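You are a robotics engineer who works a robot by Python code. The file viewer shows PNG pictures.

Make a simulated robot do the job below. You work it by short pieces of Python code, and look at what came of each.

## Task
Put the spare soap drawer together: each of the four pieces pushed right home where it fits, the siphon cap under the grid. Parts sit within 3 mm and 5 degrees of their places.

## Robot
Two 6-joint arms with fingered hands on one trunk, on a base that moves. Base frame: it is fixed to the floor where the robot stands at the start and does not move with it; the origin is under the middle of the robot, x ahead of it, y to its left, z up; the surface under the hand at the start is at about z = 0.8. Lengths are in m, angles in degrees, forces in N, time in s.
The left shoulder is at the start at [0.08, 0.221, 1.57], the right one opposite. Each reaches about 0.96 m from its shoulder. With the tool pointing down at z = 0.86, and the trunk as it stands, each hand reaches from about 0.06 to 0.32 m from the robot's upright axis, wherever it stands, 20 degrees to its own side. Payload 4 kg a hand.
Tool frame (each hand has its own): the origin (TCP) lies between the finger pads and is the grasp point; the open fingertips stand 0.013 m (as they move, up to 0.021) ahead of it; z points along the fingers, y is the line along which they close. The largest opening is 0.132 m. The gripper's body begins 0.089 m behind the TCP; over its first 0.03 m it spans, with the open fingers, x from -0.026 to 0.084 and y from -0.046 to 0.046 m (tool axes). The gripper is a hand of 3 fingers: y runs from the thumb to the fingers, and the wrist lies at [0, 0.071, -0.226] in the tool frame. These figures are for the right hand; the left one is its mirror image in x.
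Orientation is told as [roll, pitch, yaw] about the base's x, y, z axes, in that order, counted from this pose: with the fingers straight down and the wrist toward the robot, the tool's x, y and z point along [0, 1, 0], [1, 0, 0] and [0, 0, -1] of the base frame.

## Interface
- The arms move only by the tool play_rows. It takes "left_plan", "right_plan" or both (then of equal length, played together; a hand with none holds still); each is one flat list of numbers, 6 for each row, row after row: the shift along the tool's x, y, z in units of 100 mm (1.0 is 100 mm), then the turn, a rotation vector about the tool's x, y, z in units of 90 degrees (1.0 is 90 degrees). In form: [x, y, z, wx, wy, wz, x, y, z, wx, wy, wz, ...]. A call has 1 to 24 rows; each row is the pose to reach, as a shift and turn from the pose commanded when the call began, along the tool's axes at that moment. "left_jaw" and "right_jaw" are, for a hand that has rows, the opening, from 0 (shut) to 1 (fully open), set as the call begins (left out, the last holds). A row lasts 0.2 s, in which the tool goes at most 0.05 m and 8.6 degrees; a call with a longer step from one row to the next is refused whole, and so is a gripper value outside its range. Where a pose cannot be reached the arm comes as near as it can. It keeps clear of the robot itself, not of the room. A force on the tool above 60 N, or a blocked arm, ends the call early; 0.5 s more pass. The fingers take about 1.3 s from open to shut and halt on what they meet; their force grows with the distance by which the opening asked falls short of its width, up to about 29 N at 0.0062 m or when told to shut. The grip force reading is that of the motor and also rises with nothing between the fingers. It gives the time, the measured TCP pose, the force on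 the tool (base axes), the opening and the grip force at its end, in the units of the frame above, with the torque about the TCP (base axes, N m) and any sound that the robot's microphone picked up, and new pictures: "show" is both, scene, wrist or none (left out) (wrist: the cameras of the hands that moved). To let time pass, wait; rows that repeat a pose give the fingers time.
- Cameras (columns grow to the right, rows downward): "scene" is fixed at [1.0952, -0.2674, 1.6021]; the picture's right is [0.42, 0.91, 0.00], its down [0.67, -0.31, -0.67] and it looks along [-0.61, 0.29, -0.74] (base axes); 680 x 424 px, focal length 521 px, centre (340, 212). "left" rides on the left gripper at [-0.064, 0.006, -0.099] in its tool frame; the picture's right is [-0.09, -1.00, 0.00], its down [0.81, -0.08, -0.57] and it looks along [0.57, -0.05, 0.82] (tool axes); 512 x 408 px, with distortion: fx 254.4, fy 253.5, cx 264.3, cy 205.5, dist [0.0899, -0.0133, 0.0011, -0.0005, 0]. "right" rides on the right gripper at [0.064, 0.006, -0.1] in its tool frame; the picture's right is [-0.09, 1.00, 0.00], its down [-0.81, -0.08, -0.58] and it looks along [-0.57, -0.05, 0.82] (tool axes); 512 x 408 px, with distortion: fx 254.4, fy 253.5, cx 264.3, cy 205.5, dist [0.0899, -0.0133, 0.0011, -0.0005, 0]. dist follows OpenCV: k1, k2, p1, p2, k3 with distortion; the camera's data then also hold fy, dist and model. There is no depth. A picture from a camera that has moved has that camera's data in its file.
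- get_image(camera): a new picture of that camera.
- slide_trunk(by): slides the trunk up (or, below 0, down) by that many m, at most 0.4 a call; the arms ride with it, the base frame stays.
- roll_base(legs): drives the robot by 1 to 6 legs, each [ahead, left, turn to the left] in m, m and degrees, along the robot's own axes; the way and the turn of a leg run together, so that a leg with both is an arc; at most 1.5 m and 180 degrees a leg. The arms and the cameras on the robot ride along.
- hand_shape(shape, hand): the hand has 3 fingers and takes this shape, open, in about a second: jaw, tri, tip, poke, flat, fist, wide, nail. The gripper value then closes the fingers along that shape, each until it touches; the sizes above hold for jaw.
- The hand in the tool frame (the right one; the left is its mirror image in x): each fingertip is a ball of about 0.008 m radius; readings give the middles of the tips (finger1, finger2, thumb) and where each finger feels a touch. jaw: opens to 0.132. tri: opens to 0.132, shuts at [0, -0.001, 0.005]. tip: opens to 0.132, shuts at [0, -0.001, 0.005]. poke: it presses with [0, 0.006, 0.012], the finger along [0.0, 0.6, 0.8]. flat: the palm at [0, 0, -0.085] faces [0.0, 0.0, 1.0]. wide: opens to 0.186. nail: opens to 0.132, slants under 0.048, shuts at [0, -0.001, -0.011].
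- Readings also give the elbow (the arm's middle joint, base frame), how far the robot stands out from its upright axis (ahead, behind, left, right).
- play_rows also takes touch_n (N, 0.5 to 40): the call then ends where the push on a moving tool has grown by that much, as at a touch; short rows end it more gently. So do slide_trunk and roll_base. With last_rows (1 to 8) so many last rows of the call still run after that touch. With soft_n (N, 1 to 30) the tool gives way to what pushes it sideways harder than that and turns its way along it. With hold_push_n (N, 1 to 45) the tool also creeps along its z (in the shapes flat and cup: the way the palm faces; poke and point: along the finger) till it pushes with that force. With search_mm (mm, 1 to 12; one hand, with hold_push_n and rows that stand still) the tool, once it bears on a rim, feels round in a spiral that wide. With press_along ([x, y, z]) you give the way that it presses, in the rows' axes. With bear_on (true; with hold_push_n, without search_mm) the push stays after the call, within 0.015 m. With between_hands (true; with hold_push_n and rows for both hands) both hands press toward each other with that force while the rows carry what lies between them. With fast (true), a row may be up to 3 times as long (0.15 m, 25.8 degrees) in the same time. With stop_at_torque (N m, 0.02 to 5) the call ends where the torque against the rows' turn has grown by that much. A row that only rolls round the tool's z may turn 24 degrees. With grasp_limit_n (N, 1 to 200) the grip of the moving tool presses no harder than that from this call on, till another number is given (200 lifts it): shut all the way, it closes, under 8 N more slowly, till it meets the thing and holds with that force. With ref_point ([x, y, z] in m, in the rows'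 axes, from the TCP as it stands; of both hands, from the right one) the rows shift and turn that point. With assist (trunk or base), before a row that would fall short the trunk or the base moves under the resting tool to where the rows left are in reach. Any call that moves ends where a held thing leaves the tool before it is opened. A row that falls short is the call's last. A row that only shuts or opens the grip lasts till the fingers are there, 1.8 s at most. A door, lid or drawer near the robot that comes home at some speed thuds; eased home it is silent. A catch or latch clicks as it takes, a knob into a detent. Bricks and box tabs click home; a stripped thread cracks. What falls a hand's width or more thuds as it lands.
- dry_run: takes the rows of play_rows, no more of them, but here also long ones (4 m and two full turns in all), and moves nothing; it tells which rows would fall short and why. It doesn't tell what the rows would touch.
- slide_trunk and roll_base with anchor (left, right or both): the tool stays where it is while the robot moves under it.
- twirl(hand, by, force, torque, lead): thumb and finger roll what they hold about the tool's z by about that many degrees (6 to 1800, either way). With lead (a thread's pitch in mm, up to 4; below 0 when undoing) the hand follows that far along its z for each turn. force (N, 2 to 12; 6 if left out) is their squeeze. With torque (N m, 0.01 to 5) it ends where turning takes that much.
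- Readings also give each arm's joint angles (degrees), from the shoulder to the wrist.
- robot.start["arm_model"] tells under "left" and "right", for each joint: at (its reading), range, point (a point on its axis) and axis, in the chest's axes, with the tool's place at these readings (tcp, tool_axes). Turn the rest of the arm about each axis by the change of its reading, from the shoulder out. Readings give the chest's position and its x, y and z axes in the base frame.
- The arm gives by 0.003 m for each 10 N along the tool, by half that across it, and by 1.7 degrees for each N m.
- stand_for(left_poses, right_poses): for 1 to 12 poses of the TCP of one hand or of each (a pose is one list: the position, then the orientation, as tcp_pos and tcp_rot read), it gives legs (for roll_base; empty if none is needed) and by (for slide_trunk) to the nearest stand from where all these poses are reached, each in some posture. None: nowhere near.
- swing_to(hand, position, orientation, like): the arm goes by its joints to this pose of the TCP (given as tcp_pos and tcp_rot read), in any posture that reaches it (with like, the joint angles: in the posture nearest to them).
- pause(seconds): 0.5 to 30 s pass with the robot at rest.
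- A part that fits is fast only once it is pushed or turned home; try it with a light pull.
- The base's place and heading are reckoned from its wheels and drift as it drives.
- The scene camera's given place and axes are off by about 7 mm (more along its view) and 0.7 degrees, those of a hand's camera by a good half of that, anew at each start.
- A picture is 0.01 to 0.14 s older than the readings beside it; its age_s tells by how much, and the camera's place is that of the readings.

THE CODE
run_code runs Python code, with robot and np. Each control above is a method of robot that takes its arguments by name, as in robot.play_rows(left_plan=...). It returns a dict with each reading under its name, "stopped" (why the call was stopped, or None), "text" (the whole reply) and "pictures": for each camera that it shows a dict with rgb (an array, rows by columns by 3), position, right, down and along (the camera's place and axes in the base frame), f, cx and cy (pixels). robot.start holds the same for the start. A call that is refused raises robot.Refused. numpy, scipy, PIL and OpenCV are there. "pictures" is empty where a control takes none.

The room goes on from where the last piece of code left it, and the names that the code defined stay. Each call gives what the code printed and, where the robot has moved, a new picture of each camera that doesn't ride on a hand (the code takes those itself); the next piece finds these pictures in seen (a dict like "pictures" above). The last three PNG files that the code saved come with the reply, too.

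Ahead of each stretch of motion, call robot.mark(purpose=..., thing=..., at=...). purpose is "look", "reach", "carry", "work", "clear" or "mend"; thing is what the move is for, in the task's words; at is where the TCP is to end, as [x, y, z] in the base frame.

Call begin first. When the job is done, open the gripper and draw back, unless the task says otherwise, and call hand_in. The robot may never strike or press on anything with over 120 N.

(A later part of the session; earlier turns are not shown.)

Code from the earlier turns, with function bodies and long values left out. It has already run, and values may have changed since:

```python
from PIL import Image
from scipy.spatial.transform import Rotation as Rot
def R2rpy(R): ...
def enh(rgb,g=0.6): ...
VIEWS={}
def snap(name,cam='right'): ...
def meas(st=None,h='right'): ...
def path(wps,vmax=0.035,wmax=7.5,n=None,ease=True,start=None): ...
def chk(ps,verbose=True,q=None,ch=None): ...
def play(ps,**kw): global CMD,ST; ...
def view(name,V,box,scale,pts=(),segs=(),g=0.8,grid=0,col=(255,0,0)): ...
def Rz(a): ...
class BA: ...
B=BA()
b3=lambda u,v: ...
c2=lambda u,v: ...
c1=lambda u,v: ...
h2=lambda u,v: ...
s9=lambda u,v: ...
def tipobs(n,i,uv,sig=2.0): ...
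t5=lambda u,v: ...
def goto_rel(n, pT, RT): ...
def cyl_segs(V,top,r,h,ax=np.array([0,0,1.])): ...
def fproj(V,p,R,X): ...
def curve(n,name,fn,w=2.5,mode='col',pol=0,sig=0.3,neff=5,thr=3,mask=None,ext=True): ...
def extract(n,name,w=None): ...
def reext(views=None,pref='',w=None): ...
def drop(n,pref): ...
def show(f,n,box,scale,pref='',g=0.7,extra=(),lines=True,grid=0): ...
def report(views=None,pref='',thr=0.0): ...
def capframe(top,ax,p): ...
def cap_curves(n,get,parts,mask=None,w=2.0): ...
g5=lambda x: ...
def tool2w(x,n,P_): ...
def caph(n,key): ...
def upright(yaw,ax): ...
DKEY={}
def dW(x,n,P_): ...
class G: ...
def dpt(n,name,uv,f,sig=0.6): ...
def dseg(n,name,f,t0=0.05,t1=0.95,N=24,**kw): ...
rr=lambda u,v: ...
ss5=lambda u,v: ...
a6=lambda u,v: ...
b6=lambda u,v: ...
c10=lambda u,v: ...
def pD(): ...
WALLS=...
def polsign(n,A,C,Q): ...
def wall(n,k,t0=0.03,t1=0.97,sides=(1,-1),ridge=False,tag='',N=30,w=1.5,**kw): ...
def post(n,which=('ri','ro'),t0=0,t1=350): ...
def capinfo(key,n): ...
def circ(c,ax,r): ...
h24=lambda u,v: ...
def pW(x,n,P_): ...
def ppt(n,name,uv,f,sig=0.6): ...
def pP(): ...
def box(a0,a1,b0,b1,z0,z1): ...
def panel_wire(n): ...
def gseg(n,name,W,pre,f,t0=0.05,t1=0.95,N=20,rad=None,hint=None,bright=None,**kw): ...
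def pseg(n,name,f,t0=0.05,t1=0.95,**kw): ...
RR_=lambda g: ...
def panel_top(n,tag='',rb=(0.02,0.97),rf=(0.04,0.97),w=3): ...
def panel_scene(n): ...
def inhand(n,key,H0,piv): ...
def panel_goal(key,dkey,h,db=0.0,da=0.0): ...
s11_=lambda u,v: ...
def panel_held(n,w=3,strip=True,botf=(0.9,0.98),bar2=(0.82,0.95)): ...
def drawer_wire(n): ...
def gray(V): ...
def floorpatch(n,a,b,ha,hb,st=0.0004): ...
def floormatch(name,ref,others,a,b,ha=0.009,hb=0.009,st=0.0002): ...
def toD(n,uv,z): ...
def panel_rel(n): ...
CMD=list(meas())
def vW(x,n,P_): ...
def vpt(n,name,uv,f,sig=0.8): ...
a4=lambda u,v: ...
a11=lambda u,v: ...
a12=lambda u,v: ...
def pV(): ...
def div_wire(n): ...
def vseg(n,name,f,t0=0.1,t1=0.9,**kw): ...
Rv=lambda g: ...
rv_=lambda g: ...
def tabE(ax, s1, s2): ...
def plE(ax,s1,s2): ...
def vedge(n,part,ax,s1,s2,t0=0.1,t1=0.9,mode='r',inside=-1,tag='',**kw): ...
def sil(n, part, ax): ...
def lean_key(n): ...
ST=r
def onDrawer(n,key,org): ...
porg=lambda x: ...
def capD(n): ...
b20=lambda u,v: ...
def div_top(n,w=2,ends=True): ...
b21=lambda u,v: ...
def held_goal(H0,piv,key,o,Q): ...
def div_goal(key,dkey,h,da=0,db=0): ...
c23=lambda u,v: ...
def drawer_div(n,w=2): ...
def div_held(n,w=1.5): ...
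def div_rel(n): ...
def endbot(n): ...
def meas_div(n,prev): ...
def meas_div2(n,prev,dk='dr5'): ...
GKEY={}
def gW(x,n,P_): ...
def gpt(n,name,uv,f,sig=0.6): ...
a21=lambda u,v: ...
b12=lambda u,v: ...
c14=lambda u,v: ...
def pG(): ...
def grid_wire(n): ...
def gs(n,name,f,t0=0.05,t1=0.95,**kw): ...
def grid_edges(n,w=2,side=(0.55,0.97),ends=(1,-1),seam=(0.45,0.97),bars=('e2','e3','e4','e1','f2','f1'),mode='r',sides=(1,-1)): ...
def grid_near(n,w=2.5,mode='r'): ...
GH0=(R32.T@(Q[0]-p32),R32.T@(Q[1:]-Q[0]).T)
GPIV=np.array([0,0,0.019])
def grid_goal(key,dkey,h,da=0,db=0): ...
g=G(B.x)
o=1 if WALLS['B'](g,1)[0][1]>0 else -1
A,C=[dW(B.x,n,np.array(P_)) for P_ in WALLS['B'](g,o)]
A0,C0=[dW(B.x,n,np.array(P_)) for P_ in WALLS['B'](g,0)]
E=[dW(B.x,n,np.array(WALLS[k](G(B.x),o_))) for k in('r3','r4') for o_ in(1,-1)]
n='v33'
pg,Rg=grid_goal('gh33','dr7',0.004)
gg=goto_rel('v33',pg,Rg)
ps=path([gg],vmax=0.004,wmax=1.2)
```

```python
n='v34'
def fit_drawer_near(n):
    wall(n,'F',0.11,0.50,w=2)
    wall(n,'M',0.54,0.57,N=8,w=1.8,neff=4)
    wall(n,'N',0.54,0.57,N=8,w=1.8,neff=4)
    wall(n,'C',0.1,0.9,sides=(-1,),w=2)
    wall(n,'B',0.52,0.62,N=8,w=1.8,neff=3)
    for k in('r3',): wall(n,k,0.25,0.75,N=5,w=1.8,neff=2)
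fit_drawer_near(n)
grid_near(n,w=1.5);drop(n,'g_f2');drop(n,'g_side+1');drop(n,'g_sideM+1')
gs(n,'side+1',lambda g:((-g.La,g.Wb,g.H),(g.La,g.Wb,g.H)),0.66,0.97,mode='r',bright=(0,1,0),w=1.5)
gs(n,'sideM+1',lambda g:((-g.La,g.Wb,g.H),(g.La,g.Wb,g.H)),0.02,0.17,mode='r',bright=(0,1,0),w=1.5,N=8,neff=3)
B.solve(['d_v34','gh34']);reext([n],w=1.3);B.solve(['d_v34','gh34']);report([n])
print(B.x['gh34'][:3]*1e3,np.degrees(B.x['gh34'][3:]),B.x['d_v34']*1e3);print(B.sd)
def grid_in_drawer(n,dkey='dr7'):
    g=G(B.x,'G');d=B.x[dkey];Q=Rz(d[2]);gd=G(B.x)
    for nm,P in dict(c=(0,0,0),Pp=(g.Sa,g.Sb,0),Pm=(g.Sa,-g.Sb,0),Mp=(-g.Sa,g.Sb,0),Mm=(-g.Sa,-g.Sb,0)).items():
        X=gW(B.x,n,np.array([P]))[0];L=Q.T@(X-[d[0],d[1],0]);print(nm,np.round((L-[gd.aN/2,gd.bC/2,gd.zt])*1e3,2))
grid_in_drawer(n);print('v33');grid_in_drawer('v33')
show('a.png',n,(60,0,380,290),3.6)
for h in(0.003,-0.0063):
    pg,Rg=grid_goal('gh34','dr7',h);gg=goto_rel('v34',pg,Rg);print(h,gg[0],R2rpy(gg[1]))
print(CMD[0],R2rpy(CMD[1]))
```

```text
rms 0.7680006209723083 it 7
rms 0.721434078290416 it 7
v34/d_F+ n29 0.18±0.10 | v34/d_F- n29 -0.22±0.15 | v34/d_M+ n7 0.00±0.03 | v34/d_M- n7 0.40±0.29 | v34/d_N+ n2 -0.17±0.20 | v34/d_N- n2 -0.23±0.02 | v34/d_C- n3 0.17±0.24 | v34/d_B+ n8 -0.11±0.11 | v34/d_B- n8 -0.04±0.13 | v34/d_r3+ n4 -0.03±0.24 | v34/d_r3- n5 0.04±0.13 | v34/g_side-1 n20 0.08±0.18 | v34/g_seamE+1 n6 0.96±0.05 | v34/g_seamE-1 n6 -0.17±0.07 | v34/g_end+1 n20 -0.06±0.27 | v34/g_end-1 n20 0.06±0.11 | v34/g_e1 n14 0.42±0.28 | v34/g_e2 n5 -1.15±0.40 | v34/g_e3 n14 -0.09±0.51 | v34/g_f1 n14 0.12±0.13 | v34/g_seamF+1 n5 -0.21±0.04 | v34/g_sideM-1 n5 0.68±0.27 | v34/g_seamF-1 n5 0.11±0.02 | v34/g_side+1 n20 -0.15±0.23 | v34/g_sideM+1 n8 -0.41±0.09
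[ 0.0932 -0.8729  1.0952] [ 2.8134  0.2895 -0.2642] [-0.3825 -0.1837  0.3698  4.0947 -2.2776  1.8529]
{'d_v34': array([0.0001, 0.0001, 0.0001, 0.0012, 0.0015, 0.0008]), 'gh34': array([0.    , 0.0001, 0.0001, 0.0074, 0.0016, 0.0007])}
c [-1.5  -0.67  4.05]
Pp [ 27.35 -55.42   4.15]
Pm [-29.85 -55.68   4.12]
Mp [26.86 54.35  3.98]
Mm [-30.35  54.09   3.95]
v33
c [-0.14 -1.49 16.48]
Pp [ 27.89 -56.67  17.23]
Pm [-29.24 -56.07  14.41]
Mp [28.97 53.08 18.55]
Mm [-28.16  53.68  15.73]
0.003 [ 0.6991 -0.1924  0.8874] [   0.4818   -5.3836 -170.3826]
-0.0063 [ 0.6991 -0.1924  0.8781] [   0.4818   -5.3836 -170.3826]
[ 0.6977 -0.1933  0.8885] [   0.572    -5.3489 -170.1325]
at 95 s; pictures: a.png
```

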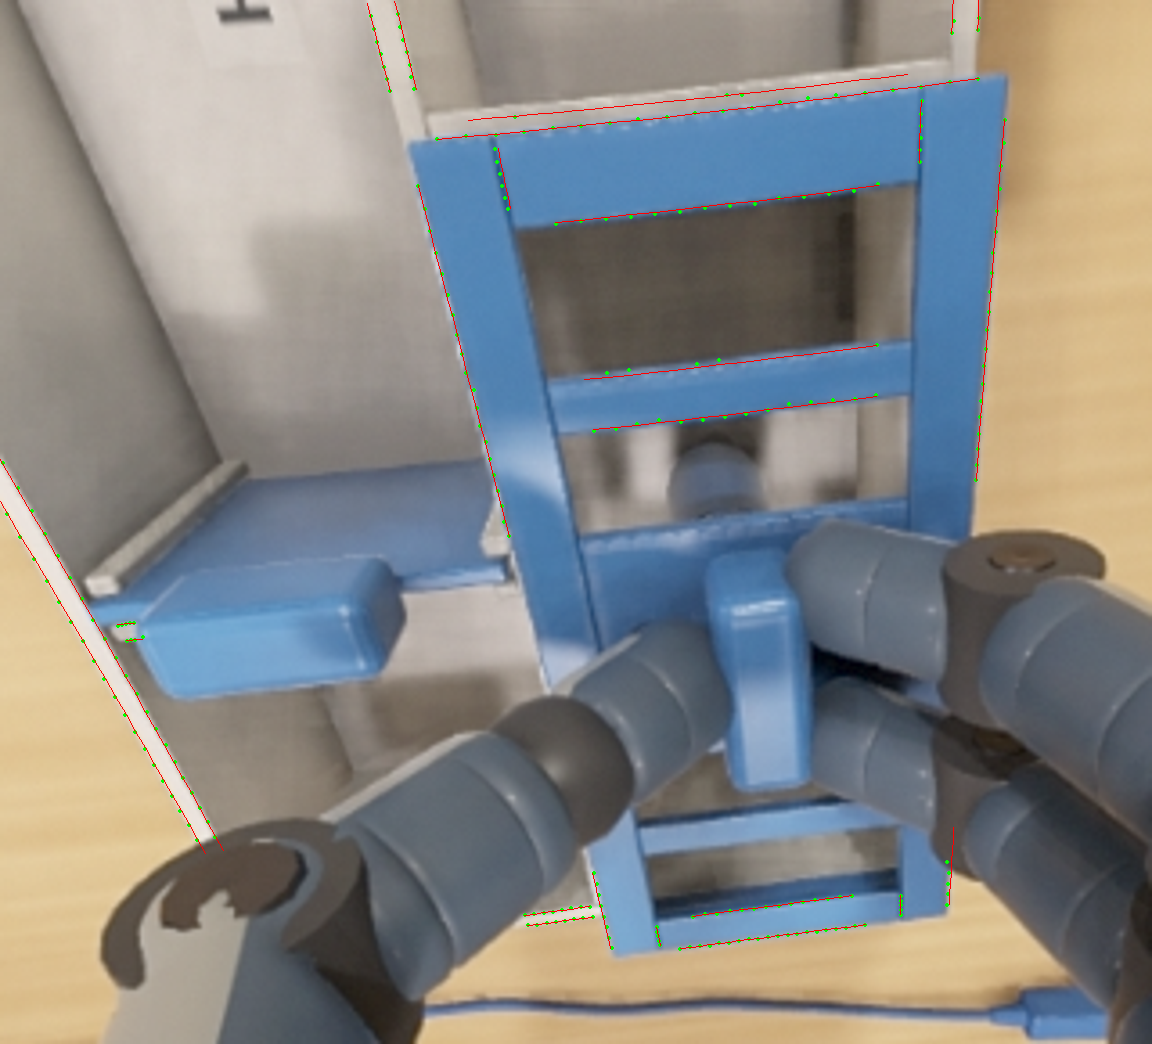

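```python
pg,Rg=grid_goal('gh34','dr7',0.002);gg=goto_rel('v34',pg,Rg)
ps=path([gg],n=2,ease=False)
r=play(ps,touch_n=3.5)
def newgrid(n,prev):
    snap(n);B.addview(n);s='s'+n[1:];snap(s,'scene');B.addview(s)
    k='gh'+n[1:];DKEY[n]=DKEY[s]='dr7'
    B.x[k]=B.x[prev].copy();B.pr[k]=(B.x[prev].copy(),np.array([0.001,0.001,0.001,0.03,0.02,0.02]))
    GKEY[n]=GKEY[s]=inhand(n,k,GH0,GPIV)
    fit_drawer_near(n);drop(n,'d_C');grid_near(n,w=1.5);drop(n,'g_f2')
    B.solve(['d_'+n,k]);reext([n],w=1.3);B.solve(['d_'+n,k]);report([n],thr=0.3)
    print(B.x[k][:3]*1e3,np.degrees(B.x[k][3:]),B.x['d_'+n]*1e3)
    grid_in_drawer(n)
newgrid('v35','gh34')
show('a.png','v35',(60,0,380,290),3.6)
```

```text
{'stopped': None, 'time_s': 95.3, 'right_tcp_pos': [0.6964, -0.1931, 0.883], 'right_tcp_rot': [0.5, -5.5, -170.3], 'right_wrist_force': [0.2, -0.4, -0.2], 'right_moment': [0.03, 0.01, 0.04], 'right_finger_gap': 0.0098, 'right_gripper_force': 28.9, 'right_joint angles': [65.2, 0.3, 0.0, 88.5, 16.0, -57.4, 150.3]}
{'right_touch': [[0.0128, 0.0076, 0.0037], [-0.0106, 0.0073, 0.004], [0.0001, -0.0053, 0.0038]], "right joints allow a turn about the tool's z of": [10.0, -110.0]}
rms 0.7834496562395282 it 7
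rms 0.6770888874627246 it 7
v35/g_seamE+1 n6 0.78±0.07 | v35/g_seamE-1 n6 -0.30±0.04 | v35/g_e2 n2 -1.09±0.03 | v35/g_sideM+1 n8 -0.53±0.16 | v35/g_sideM-1 n4 0.61±0.20
[ 0.0532 -0.6483  1.1153] [ 2.3819  0.0197 -0.2272] [-0.9458 -0.7303  0.8047  0.0083  0.6683 -1.0509]
c [-0.66 -0.13  2.45]
Pp [ 28.09 -54.94   2.72]
Pm [-29.11 -55.09   3.35]
Mp [27.79 54.83  1.55]
Mm [-29.41  54.67   2.18]
at 95 s; pictures: scene, a.png
```

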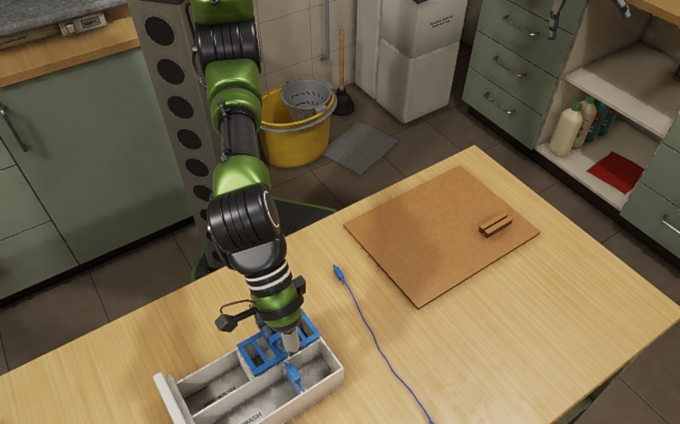

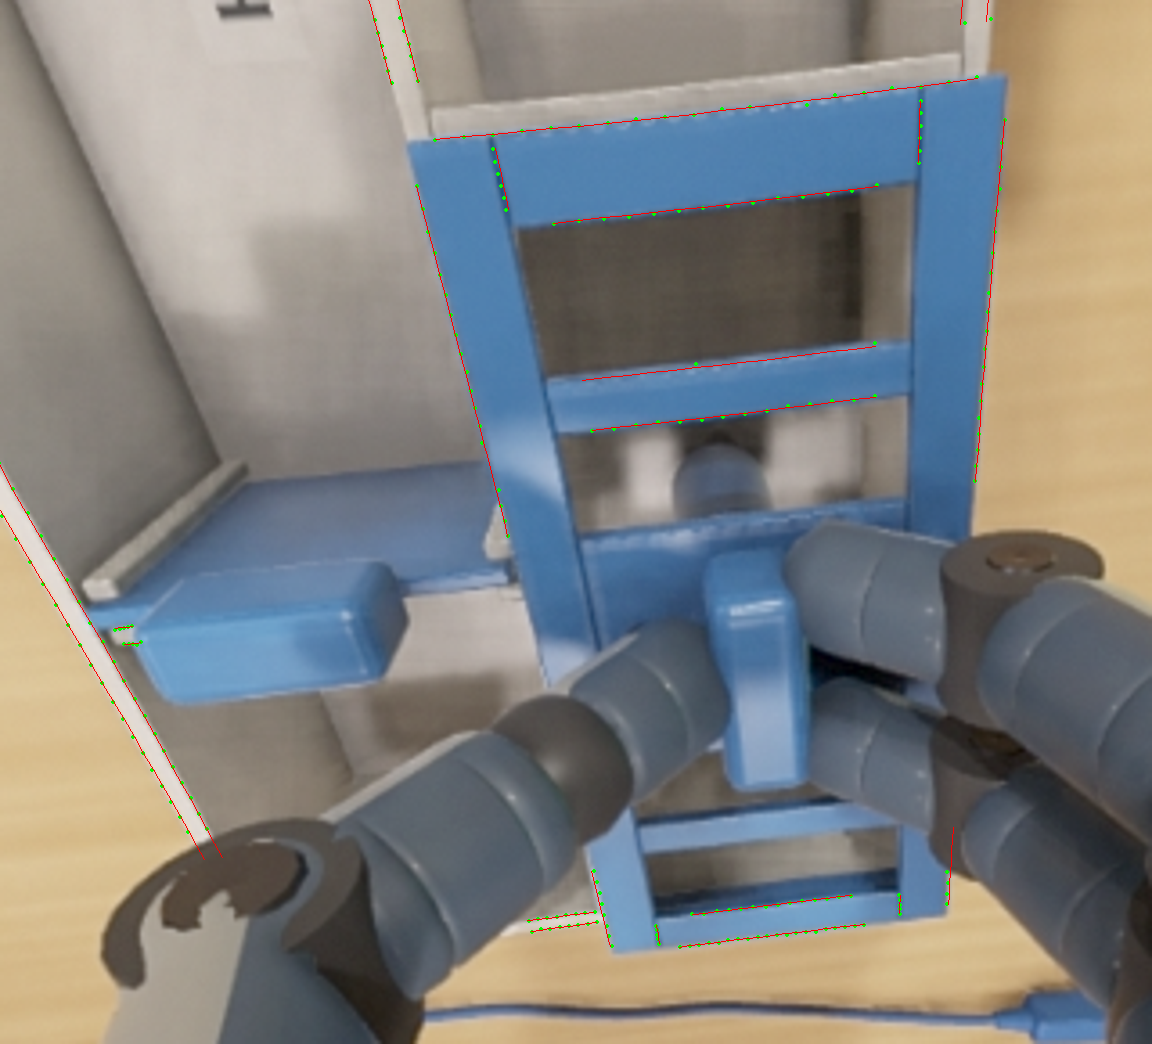

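```python
n='v35'
g=G(B.x)
def dl(n,A,C,N=20): return dW(B.x,n,np.array(A)+np.linspace(0,1,N)[:,None]*(np.array(C)-np.array(A)))
E=[dl(n,*WALLS['C'](g,o)) for o in(1,-1)]+[dl(n,(0,-0.1,g.zt),(0,-0.14,g.zt)),dl(n,(g.aN,-0.1,g.zt),(g.aN,-0.14,g.zt))]
show('a.png',n,(160,0,350,60),7,extra=E,lines=False,g=1.4)
view('b.png',VIEWS[n],(160,0,350,60),7,g=1.6)
p,R=B.cam(n);d=B.x['dr7'];print('cam in drawer',Rz(d[2]).T@(p-[d[0],d[1],0]))
show('c.png','s35',(221,299,341,389),10,extra=grid_wire('s35')[:12]+[dl('s35',*WALLS[k](g,o)) for k in 'NMFBC' for o in(1,-1)])
print({k:round(float(v),4) for k,v in vars(G(B.x,'G')).items()})
```

```text
cam in drawer [-0.0232 -0.1215  0.9824]
Traceback (most recent call last):
  File "code89", line 9, in <module>
    print({k:round(float(v),4) for k,v in vars(G(B.x,'G')).items()})
                   ~~~~~^^^
TypeError: float() argument must be a string or a real number, not 'dict'
at 95 s; pictures: a.png, b.png, c.png
```

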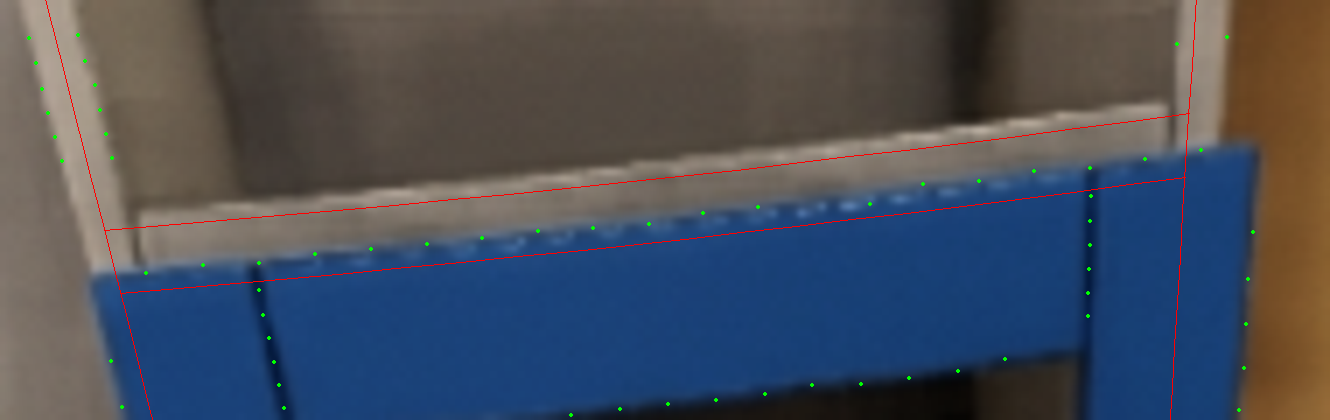

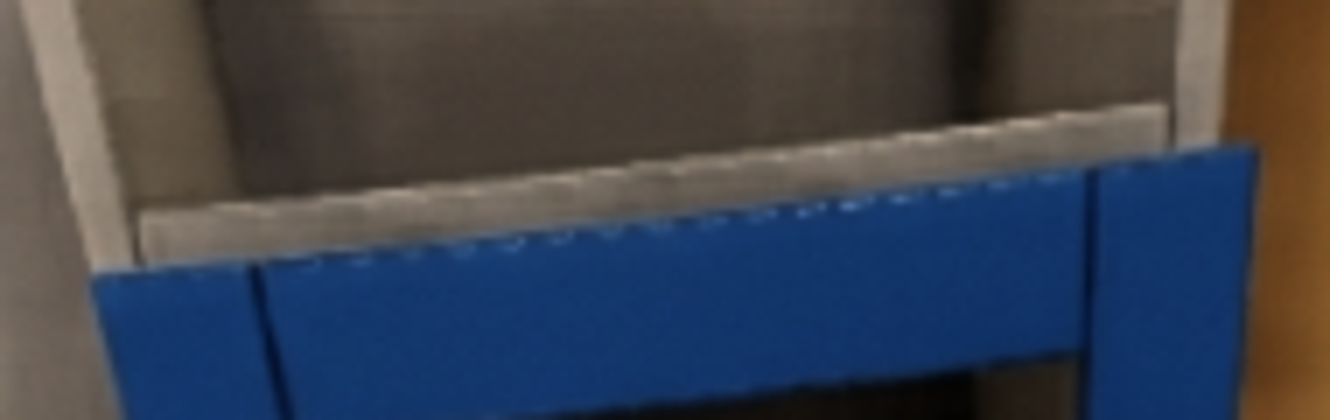

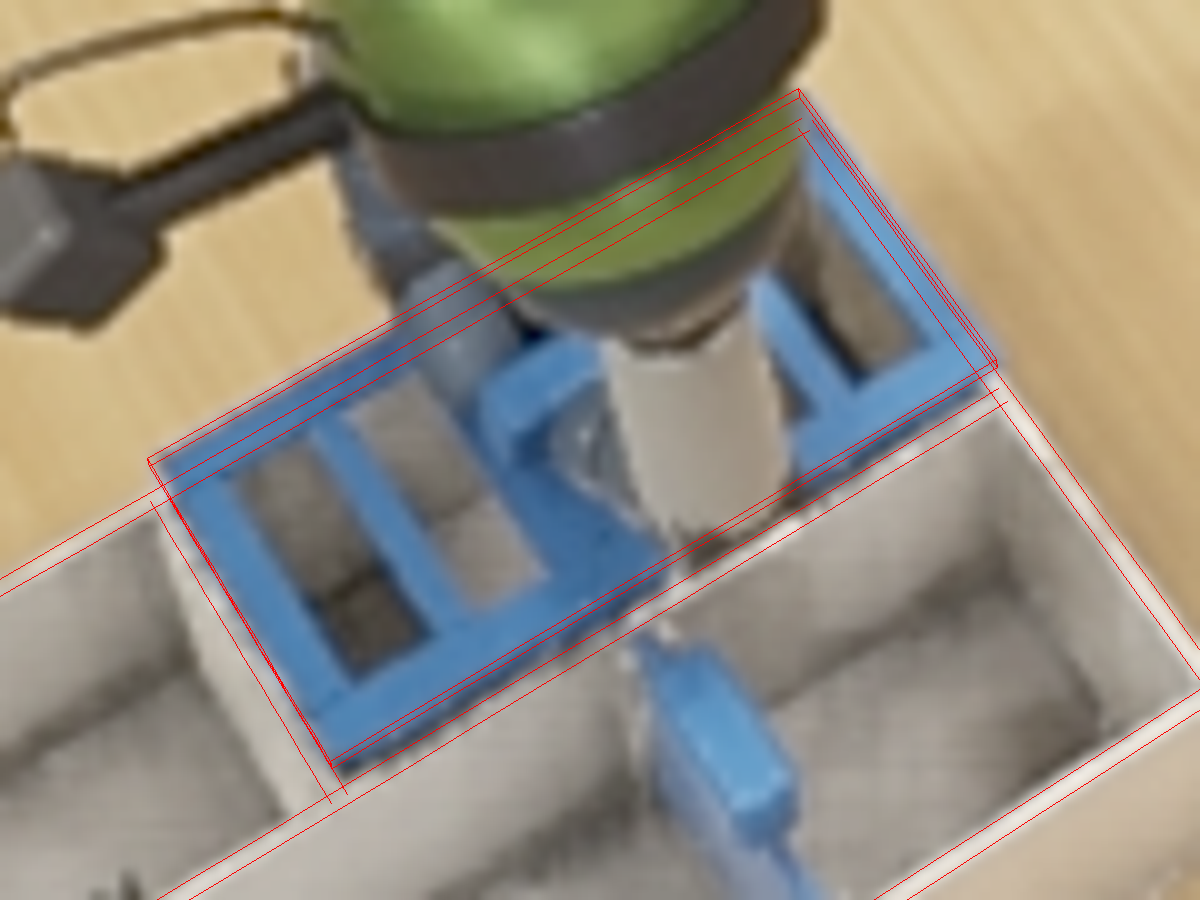

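```python
pg,Rg=grid_goal('gh35','dr7',0.0015,da=-0.0001,db=-0.0004);gg=goto_rel('v35',pg,Rg)
print(gg[0]-CMD[0],R2rpy(gg[1]),R2rpy(CMD[1]))
R0=Rot.from_matrix([gg[1],CMD[1],CMD[1]]).mean().as_matrix()
p0=gg[0].copy()
# keep the correction consistent with the (nearly unchanged) orientation
d=B.x['dr7'];p0[:2]=CMD[0][:2]+(Rz(d[2])@np.array([0.0006,-0.00025,0]))[:2]
ps=[(p0+[0,0,-0.0012*i],R0) for i in range(0,9)]
print(ps[0][0],ps[-1][0])
r=play(ps,touch_n=3.5)
print(r['text'][:300])
newgrid('v36','gh35')
show('a.png','v36',(60,0,380,290),3.6)
```

```text
[ 0.0004 -0.0005 -0.0009] [  -0.1271   -4.7524 -170.485 ] [   0.4818   -5.3836 -170.3826]
[ 0.6997 -0.1926  0.8855] [ 0.6997 -0.1926  0.8759]
{'stopped': "stopped in row 9 (right hand): the force on the tool changed by as much as was asked; the commanded pose now lies on the row's line, as far along as the tool got", 'time_s': 97.6, 'right_tcp_pos': [0.6987, -0.1933, 0.8757], 'right_tcp_rot': [0.0, -5.1, -170.3], 'right_wrist_force': [-0.5, 0.3, -0.1], 'right_moment': [0.03, -0.05, -0.02], 'right_finger_gap': 0.0099, 'right_gripper_force': 28.9, 'right_joint angles': [65.5, 0.6, 0.0, 86.8, 17.0, -56.1, 149.5]}
{'right_touch': [[0.012, 0.0068, 0.0038], [-0.0116, 0.0077, 0.0038], [0.0001, -0.0056, 0.0054]], "right joints allow a turn about the tool's z of": [10.0, -110.0], 'heard': 'snap', 'stopped in row 9 (right hand)': "the force on the tool changed by as much as was asked; the commanded pose now lies on the row's line, as far along as the tool got"}
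time_s: 97.6
left_tcp_pos: [0.3543, 0.6778, 1.0401]
left_tcp_rot: [0.0, -28.5, 50.2]
left_wrist_force: [0.0, 0.5, -0.4]
left_moment: [-0.01, 0.01, -0.02]
left_finger_gap: 0.1321
left_gripper_force: 0.1
left_shape: jaw
left_fingertips: [[-0.0117, 0.0745, 0.0053], [0.012, 0.0739, 0.0044], [-0.0003, -0
rms 1.228725449540818 it 6
rms 0.7152493686418647 it 5
v36/d_r3- n5 -0.31±0.14 | v36/g_seamE+1 n6 0.61±0.07 | v36/g_e2 n4 -1.07±0.70 | v36/g_e3 n14 0.34±0.12 | v36/g_sideM+1 n8 -0.32±0.10
[ 0.0566 -0.6086  1.122 ] [ 2.8074  0.5288 -0.6619] [ 1.4274  1.3068 -1.814  -3.2418 -2.1622  3.721 ]
c [ 4.15  1.65 -7.26]
Pp [ 32.67 -53.27  -7.26]
Pm [-24.53 -53.19  -7.61]
Mp [32.83 56.49 -6.91]
Mm [-24.37  56.58  -7.27]
at 98 s; pictures: scene, a.png
```

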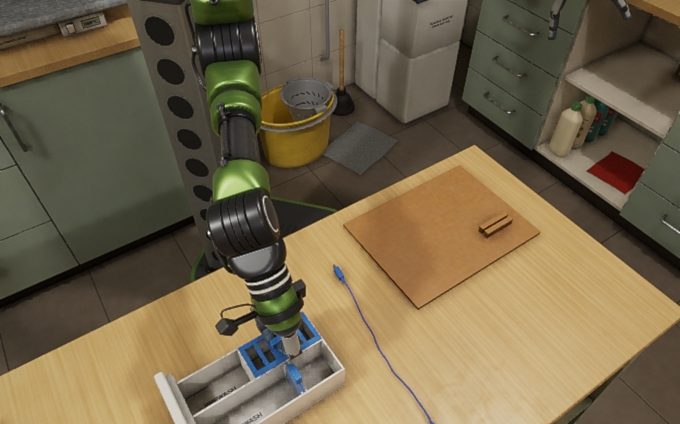

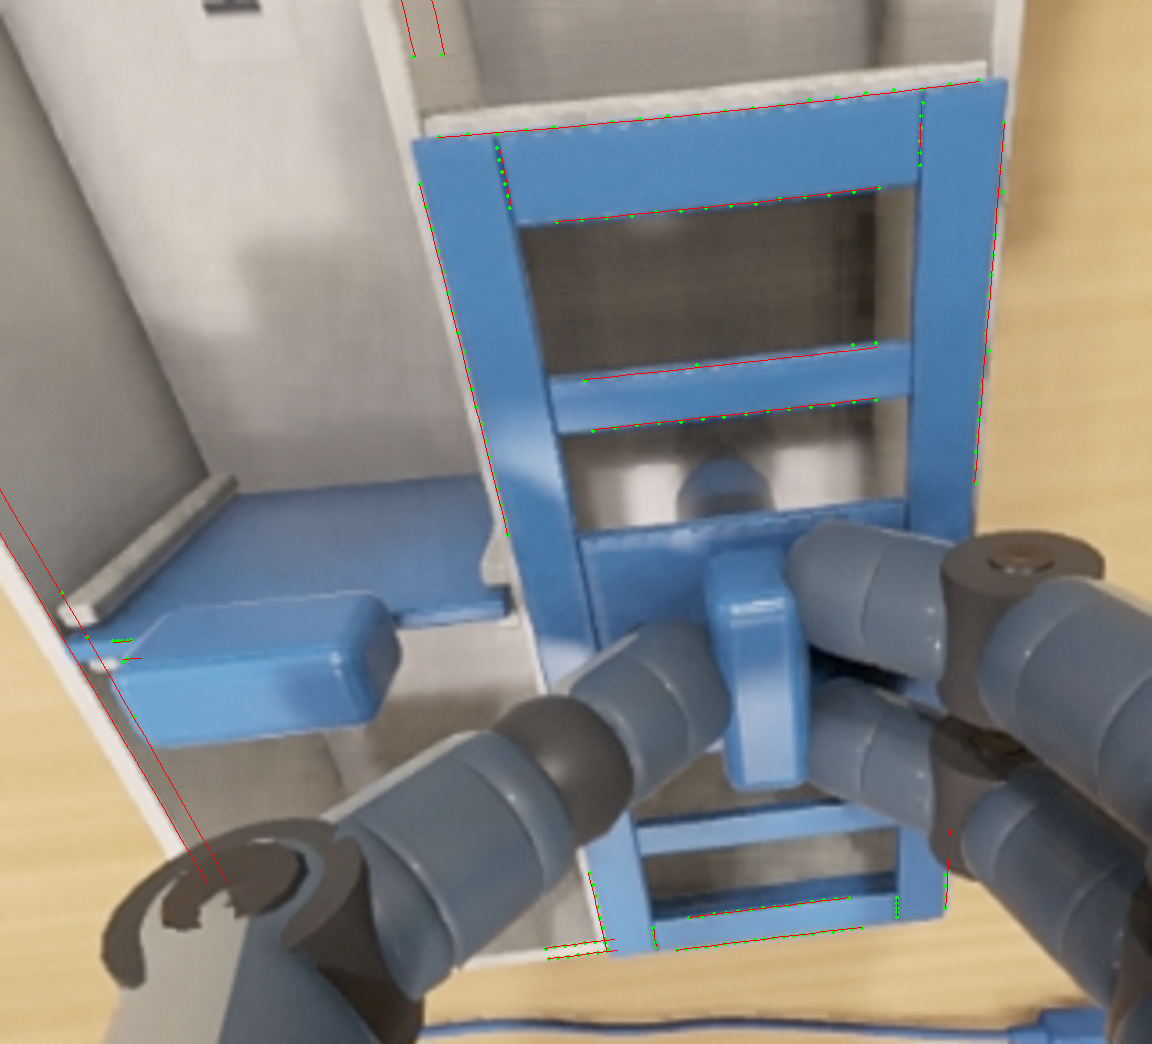

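```python
n='v36'
drop(n,'d_');B.x['d_v36']=np.zeros(6)
B.x['dr8']=B.x['dr7'].copy();B.pr['dr8']=(B.x['dr7'].copy(),np.array([0.005,0.005,0.03]));DKEY['v36']=DKEY['s36']='dr8'
d=B.x['dr8'];B.x['dr8'][:2]+=(Rz(d[2])@np.array([0.0016,0.0,0]))[:2]
show('a.png',n,(0,0,380,290),3.2,extra=[dl(n,*WALLS[k](G(B.x),o)) for k in 'BC' for o in(1,-1)]+[dl(n,(a+o*0.0014,0,g.zt),(a+o*0.0014,-0.14,g.zt)) for a in(0,g.aN,g.aF) for o in(1,-1)],lines=False)
print(r['text'])
```

```text
time_s: 97.6
left_tcp_pos: [0.3543, 0.6778, 1.0401]
left_tcp_rot: [0.0, -28.5, 50.2]
left_wrist_force: [0.0, 0.5, -0.4]
left_moment: [-0.01, 0.01, -0.02]
left_finger_gap: 0.1321
left_gripper_force: 0.1
left_shape: jaw
left_fingertips: [[-0.0117, 0.0745, 0.0053], [0.012, 0.0739, 0.0044], [-0.0003, -0.0739, 0.0039]]
left_joint angles: [0.0, 37.0, 0.0, 61.7, 0.0, -110.1, 0.0]
left_elbow: [0.1017, 0.3753, 1.2594]
right_tcp_pos: [0.6987, -0.1933, 0.8757]
right_tcp_rot: [0.0, -5.1, -170.3]
right_wrist_force: [-0.5, 0.3, -0.1]
right_moment: [0.03, -0.05, -0.02]
right_finger_gap: 0.0099
right_gripper_force: 28.9
right_shape: jaw
right_fingertips: [[0.0119, 0.0115, 0.0043], [-0.0118, 0.0111, 0.0054], [-0.0004, -0.0099, 0.0038]]
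right_touch: [[0.012, 0.0068, 0.0038], [-0.0116, 0.0077, 0.0038], [0.0001, -0.0056, 0.0054]]
right_joint angles: [65.5, 0.6, 0.0, 86.8, 17.0, -56.1, 149.5]
right_elbow: [0.319, -0.1161, 1.1597]
right joints allow a turn about the tool's z of: [10.0, -110.0]
trunk travel left (down, up): [-0.788, 0.052]
robot x, y, heading: [0.0542, -0.0245, 49.9]
stands out: [0.807, 0.29, 0.291, 0.678]
chest position: [0.06, -0.0198, 1.5352]
chest axes: [[0.6401, 0.7683, -0.0024], [-0.7683, 0.6401, 0.0007], [0.002, 0.0014, 1.0]]
heard: snap
stopped in row 9 (right hand): the force on the tool changed by as much as was asked; the commanded pose now lies on the row's line, as far along as the tool got
at 98 s; pictures: a.png
```

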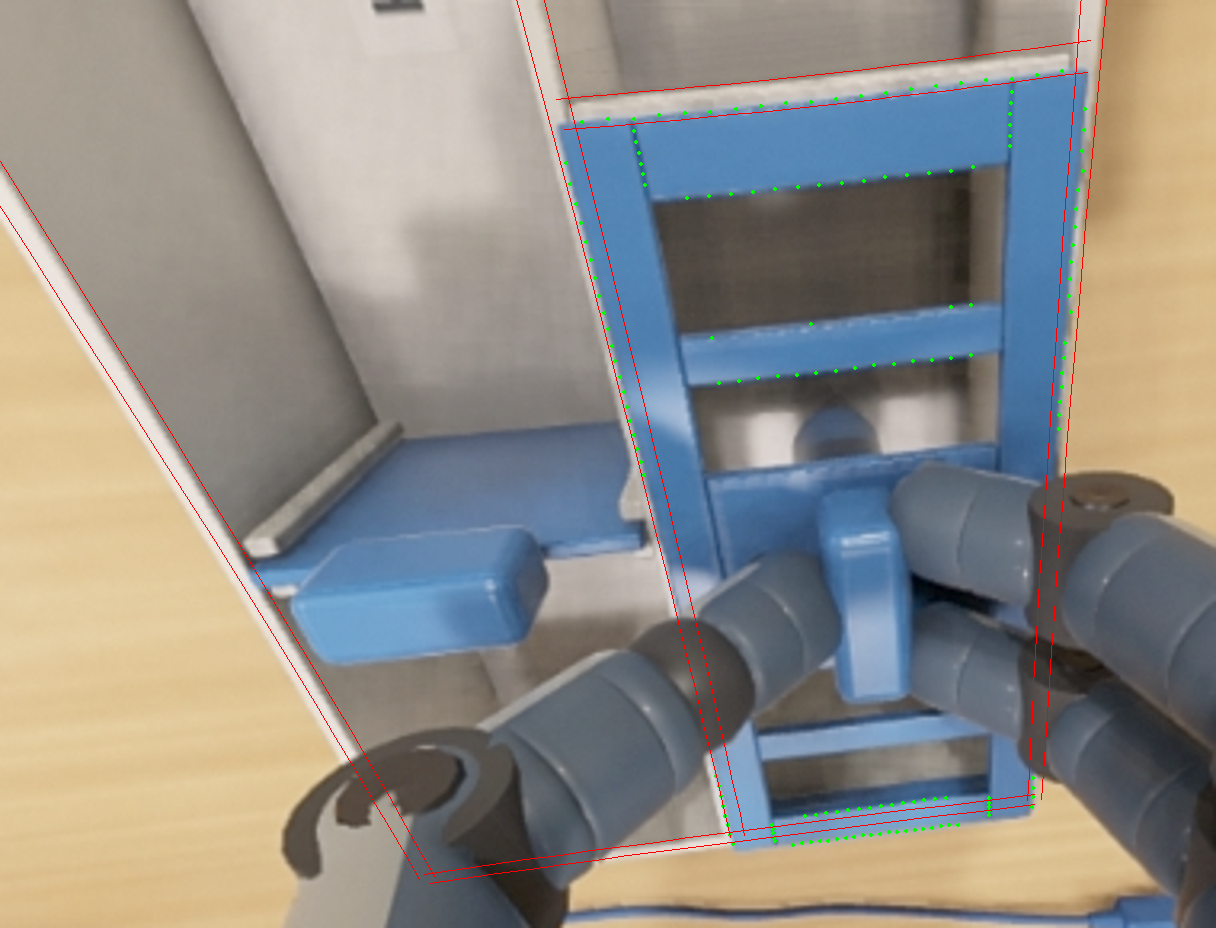

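```python
n='v36'
B.x['dr8'][:2]+=(Rz(d[2])@np.array([0.0004,0.001,0]))[:2]
def fdn(n,w=3):
    wall(n,'F',0.11,0.42,w=w)
    wall(n,'M',0.54,0.565,N=8,w=w,neff=4)
    wall(n,'N',0.535,0.55,N=6,w=w,neff=3)
    wall(n,'B',0.52,0.75,N=10,w=w,neff=3)
fdn(n);B.solve(['d_v36','dr8','gh36']);fdn(n,1.5);wall(n,'r4',0.25,0.75,N=5,w=1.8,neff=2);B.solve(['d_v36','dr8','gh36']);report([n])
print(B.x['dr8'],B.x['dr7'],B.x['d_v36']*1e3);grid_in_drawer(n,'dr8')
show('a.png',n,(0,0,380,290),3.2)
```

```text
rms 0.656326140473869 it 5
rms 0.6076906919624386 it 5
v36/g_side+1 n20 -0.28±0.10 | v36/g_side-1 n19 0.11±0.38 | v36/g_seamE+1 n6 0.61±0.07 | v36/g_seamE-1 n6 -0.01±0.10 | v36/g_end+1 n20 -0.29±0.25 | v36/g_end-1 n20 0.08±0.11 | v36/g_e1 n14 0.22±0.17 | v36/g_e2 n4 -1.07±0.70 | v36/g_e3 n14 0.34±0.12 | v36/g_f1 n14 0.03±0.11 | v36/g_sideM+1 n8 -0.32±0.10 | v36/g_seamF+1 n5 -0.24±0.10 | v36/g_sideM-1 n4 0.24±0.17 | v36/g_seamF-1 n5 -0.11±0.06 | v36/d_F+ n28 0.19±0.18 | v36/d_F- n27 -0.20±0.17 | v36/d_M+ n7 0.02±0.08 | v36/d_M- n7 -0.08±0.19 | v36/d_N+ n4 0.04±0.08 | v36/d_N- n3 -0.12±0.09 | v36/d_B+ n8 0.03±0.11 | v36/d_B- n8 -0.02±0.14 | v36/d_r4+ n5 0.19±0.19 | v36/d_r4- n5 -0.17±0.27
[ 0.7176 -0.1284  0.1557] [ 0.715  -0.1295  0.161 ] [-0.0665 -0.0283 -0.3059 -1.0513 -0.6295  0.0734]
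c [ 0.01 -0.2  -5.75]
Pp [ 28.62 -55.08  -5.91]
Pm [-28.58 -55.09  -6.2 ]
Mp [28.61 54.69 -5.3 ]
Mm [-28.59  54.68  -5.59]
at 98 s; pictures: a.png
```

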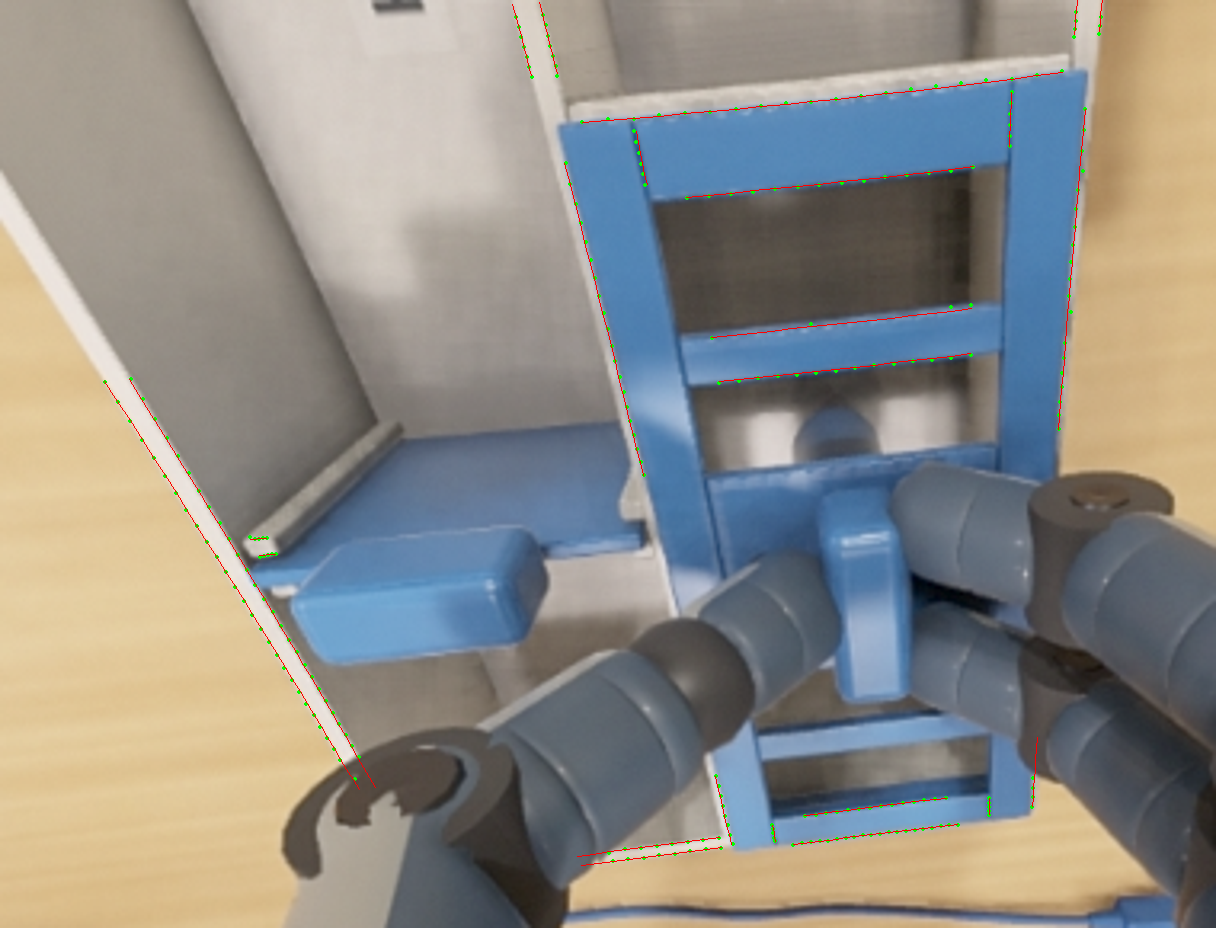

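```python
robot.mark(purpose='work',thing='grid',at=[0.6987,-0.1933,0.874])
z0=ST['right_tcp_pos'][2]
p0,R0=CMD[0].copy(),CMD[1].copy()
ps=[(p0+[0,0,-0.0012*i],R0) for i in range(1,8)]
r=play(ps,touch_n=12)
snap('v37')
```

```text
{'stopped': "stopped in row 7 (right hand): the force on the tool changed by as much as was asked; the commanded pose now lies on the row's line, as far along as the tool got", 'time_s': 99.7, 'right_tcp_pos': [0.6989, -0.1932, 0.8757], 'right_tcp_rot': [0.1, -5.0, -170.3], 'right_wrist_force': [-0.7, -0.9, 3.5], 'right_moment': [0.03, -0.07, -0.01], 'right_finger_gap': 0.0099, 'right_gripper_force': 28.9, 'right_joint angles': [65.4, 0.6, 0.0, 86.8, 17.0, -56.0, 149.5]}
{'right_touch': [[0.0114, 0.007, 0.0041], [-0.011, 0.0073, 0.0043], [-0.0003, -0.006, 0.005]], "right joints allow a turn about the tool's z of": [10.0, -110.0], 'stopped in row 7 (right hand)': "the force on the tool changed by as much as was asked; the commanded pose now lies on the row's line, as far along as the tool got"}
at 100 s; pictures: scene
```

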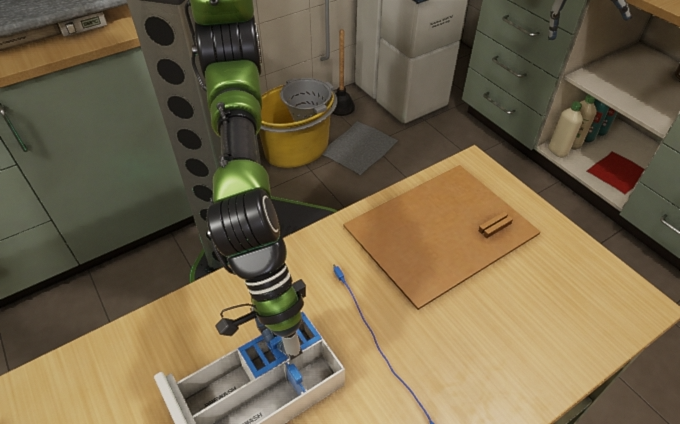

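```python
p0,R0=CMD[0].copy(),CMD[1].copy()
ps=[(p0+[0,0,z],R0) for z in(0.0015,0.003,0.004,0.004,0.004)]
r=play(ps)
snap('v38')
print([l for l in r['text'].split('\n') if 'mean' in l or 'heard' in l])
a=VIEWS['v37']['rgb'].astype(float);b=VIEWS['v38']['rgb'].astype(float)
import cv2
ga,gb=[cv2.cvtColor(x.astype(np.uint8),cv2.COLOR_RGB2GRAY) for x in(a,b)]
pts=np.float32([[78,170],[88,185],[120,137],[180,33],[333,18],[175,39],[339,23],[228,264],[100,190],[243,333],[365,283],[204,172]]).reshape(-1,1,2)
q,st,_=cv2.calcOpticalFlowPyrLK(ga,gb,pts,None,winSize=(13,13),maxLevel=2)
print(np.round(np.c_[pts[:,0],q[:,0]-pts[:,0]],2))
Image.fromarray(np.hstack([enh(VIEWS['v37']['rgb'],0.7),enh(VIEWS['v38']['rgb'],0.7)])).resize((1536,612),Image.BICUBIC).save('a.png')
```

```text
{'stopped': None, 'time_s': 100.8, 'right_tcp_pos': [0.6986, -0.1921, 0.8789], 'right_tcp_rot': [0.0, -5.1, -170.3], 'right_wrist_force': [-0.4, -0.6, -2.3], 'right_moment': [0.03, -0.01, -0.04], 'right_finger_gap': 0.0098, 'right_gripper_force': 29.0, 'right_joint angles': [65.4, 0.6, 0.0, 87.2, 16.9, -56.5, 149.7]}
{'left_mean force': [0.09, 0.05, 0.01], 'right_mean force': [-0.05, 0.49, -2.19], 'right_touch': [[0.0118, 0.0071, 0.0044], [-0.0113, 0.007, 0.0044], [0.0004, -0.0059, 0.0039]], "right joints allow a turn about the tool's z of": [10.0, -110.0]}
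['left_mean force: [0.09, 0.05, 0.01]', 'right_mean force: [-0.05, 0.49, -2.19]']
[[ 78.   170.     0.54  -0.98]
 [ 88.   185.     0.23  -1.09]
 [120.   137.     0.98  -0.43]
 [180.    33.    -0.23   0.04]
 [333.    18.    -0.39   0.17]
 [175.    39.    -0.15  -0.26]
 [339.    23.    -0.72  -0.29]
 [228.   264.    -0.49  -0.24]
 [100.   190.    -0.2   -0.78]
 [243.   333.    -0.24  -1.67]
 [365.   283.    -0.87  -1.46]
 [204.   172.    -0.32  -0.18]]
at 101 s; pictures: scene, a.png
```

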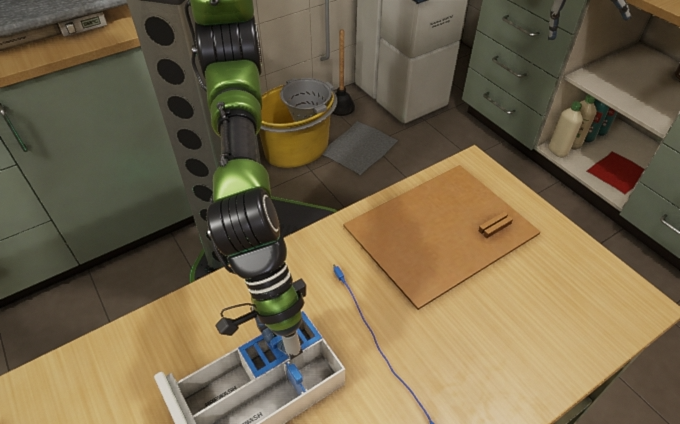

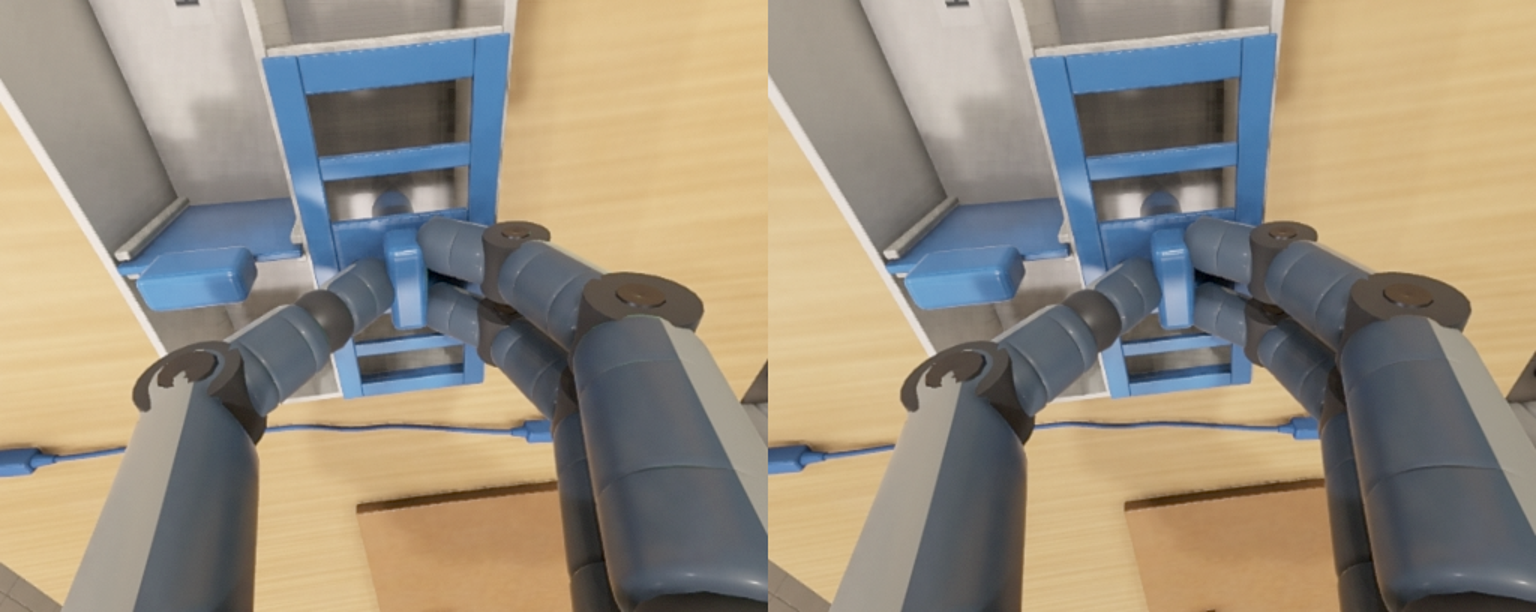

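```python
p0,R0=CMD[0].copy(),CMD[1].copy()
ps=[(p0+[0,-0.0004*k,z],R0) for k,z in((0.5,-0.0015),(1,-0.0028),(1,-0.0036))]
r=play(ps,touch_n=6)
snap('v39')
pc,Rc=meas()
up=path([(pc+[0,0,0.05],Rc)],vmax=0.02,start=(pc,Rc))
Rend=Rz(np.radians(8))@Rc
out=path([(np.array([0.63,-0.30,1.02]),Rend)],vmax=0.04,start=up[-1])
chk(up+out)
```

```text
{'stopped': None, 'time_s': 101.8, 'right_tcp_pos': [0.6988, -0.1945, 0.8759], 'right_tcp_rot': [0.1, -5.0, -170.3], 'right_wrist_force': [-0.9, 0.7, 2.6], 'right_moment': [0.02, -0.08, -0.02], 'right_finger_gap': 0.0098, 'right_gripper_force': 29.1, 'right_joint angles': [65.5, 0.7, 0.0, 86.6, 17.1, -56.0, 149.4]}
{'right_touch': [[0.0122, 0.0073, 0.0043], [-0.0119, 0.0075, 0.0031], [0.0001, -0.006, 0.0052]], "right joints allow a turn about the tool's z of": [10.0, -120.0]}
[ 0.6988 -0.1945  0.8825] [   0.   -5. -170.] [ 65.   1.  87.  16. -57. 150.] 
[ 0.6988 -0.1945  0.895 ] [   0.   -5. -170.] [ 65.   1.  90.  16. -59. 151.] 
[ 0.6988 -0.1945  0.9097] [   0.   -5. -170.] [ 65.   0.  92.  15. -61. 152.] 
[ 0.6988 -0.1945  0.9208] [   0.   -5. -170.] [ 65.   0.  94.  15. -63. 152.] 
[ 0.6988 -0.1945  0.9259] [   0.   -5. -170.] [ 65.   0.  95.  15. -64. 153.] 
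[ 0.6918 -0.2053  0.9355] [   0.   -5. -169.] [ 67.  -0.  97.  16. -66. 150.] 
[ 0.6785 -0.2257  0.9537] [   0.   -5. -168.] [ 71.  -1. 101.  19. -71. 146.] 
[ 0.6628 -0.2496  0.9751] [   0.   -5. -166.] [ 75.  -1. 105.  21. -76. 141.] 
[ 0.6472 -0.2736  0.9965] [   0.   -5. -164.] [ 80.  -1. 109.  24. -82. 137.] 
[ 0.6355 -0.2916  1.0125] [   0.   -5. -163.] [ 83.  -0. 111.  26. -86. 134.] 
[ 0.63 -0.3   1.02] [   0.   -5. -162.] [ 85.  -0. 112.  27. -88. 132.]
at 102 s; pictures: scene
```

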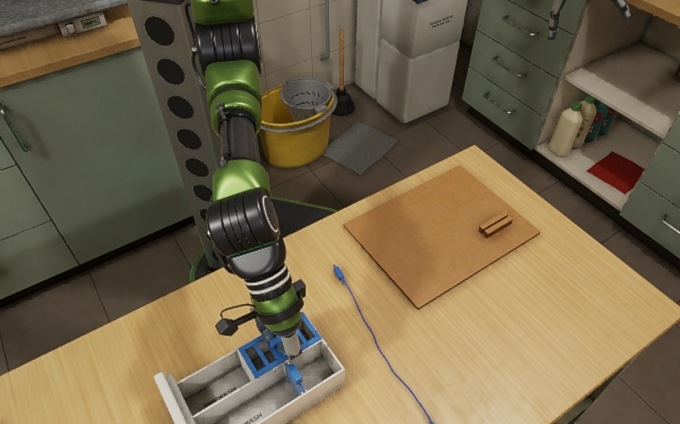

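```python
robot.mark(purpose='clear',thing='grid',at=[0.63,-0.30,1.02])
p0,R0=CMD[0].copy(),CMD[1].copy()
r=play([(p0+[0,0,0.0006],R0),(p0+[0,0,0.001],R0),(p0+[0,0,0.0012],R0)],right_jaw=0.18)
assert ST['right_finger_gap']>0.016 and abs(ST['right_wrist_force'][2])<5
r=play(path([(CMD[0]+[0,0,0.05],R0)],vmax=0.022))
snap('v40')
r=play(path([(np.array([0.63,-0.30,1.02]),Rz(np.radians(8))@R0)],vmax=0.04),right_jaw=1.0)
snap('v41');snap('s41','scene')
view('a.png',VIEWS['v40'],(0,0,512,408),2.4,g=0.8)
view('b.png',VIEWS['v41'],(0,0,512,408),2.4,g=0.8)
view('c.png',VIEWS['s41'],(140,290,370,424),5.5,g=0.8)
```

```text
{'stopped': None, 'time_s': 103.8, 'right_tcp_pos': [0.699, -0.1945, 0.8785], 'right_tcp_rot': [0.1, -4.9, -170.5], 'right_wrist_force': [-1.6, -0.6, 6.4], 'right_moment': [0.02, -0.12, -0.03], 'right_finger_gap': 0.0233, 'right_gripper_force': 0.0, 'right_joint angles': [65.5, 0.7, 0.0, 87.0, 16.9, -56.2, 149.6]}
{'right_touch': [None, None, [-0.001, -0.0237, 0.0152]], "right joints allow a turn about the tool's z of": [10.0, -110.0]}
Traceback (most recent call last):
  File "code96", line 4, in <module>
    assert ST['right_finger_gap']>0.016 and abs(ST['right_wrist_force'][2])<5
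           ^^^^^^^^^^^^^^^^^^^^^^^^^^^^^^^^^^^^^^^^^^^^^^^^^^^^^^^^^^^^^^^^^^
AssertionError
at 104 s; pictures: scene
```

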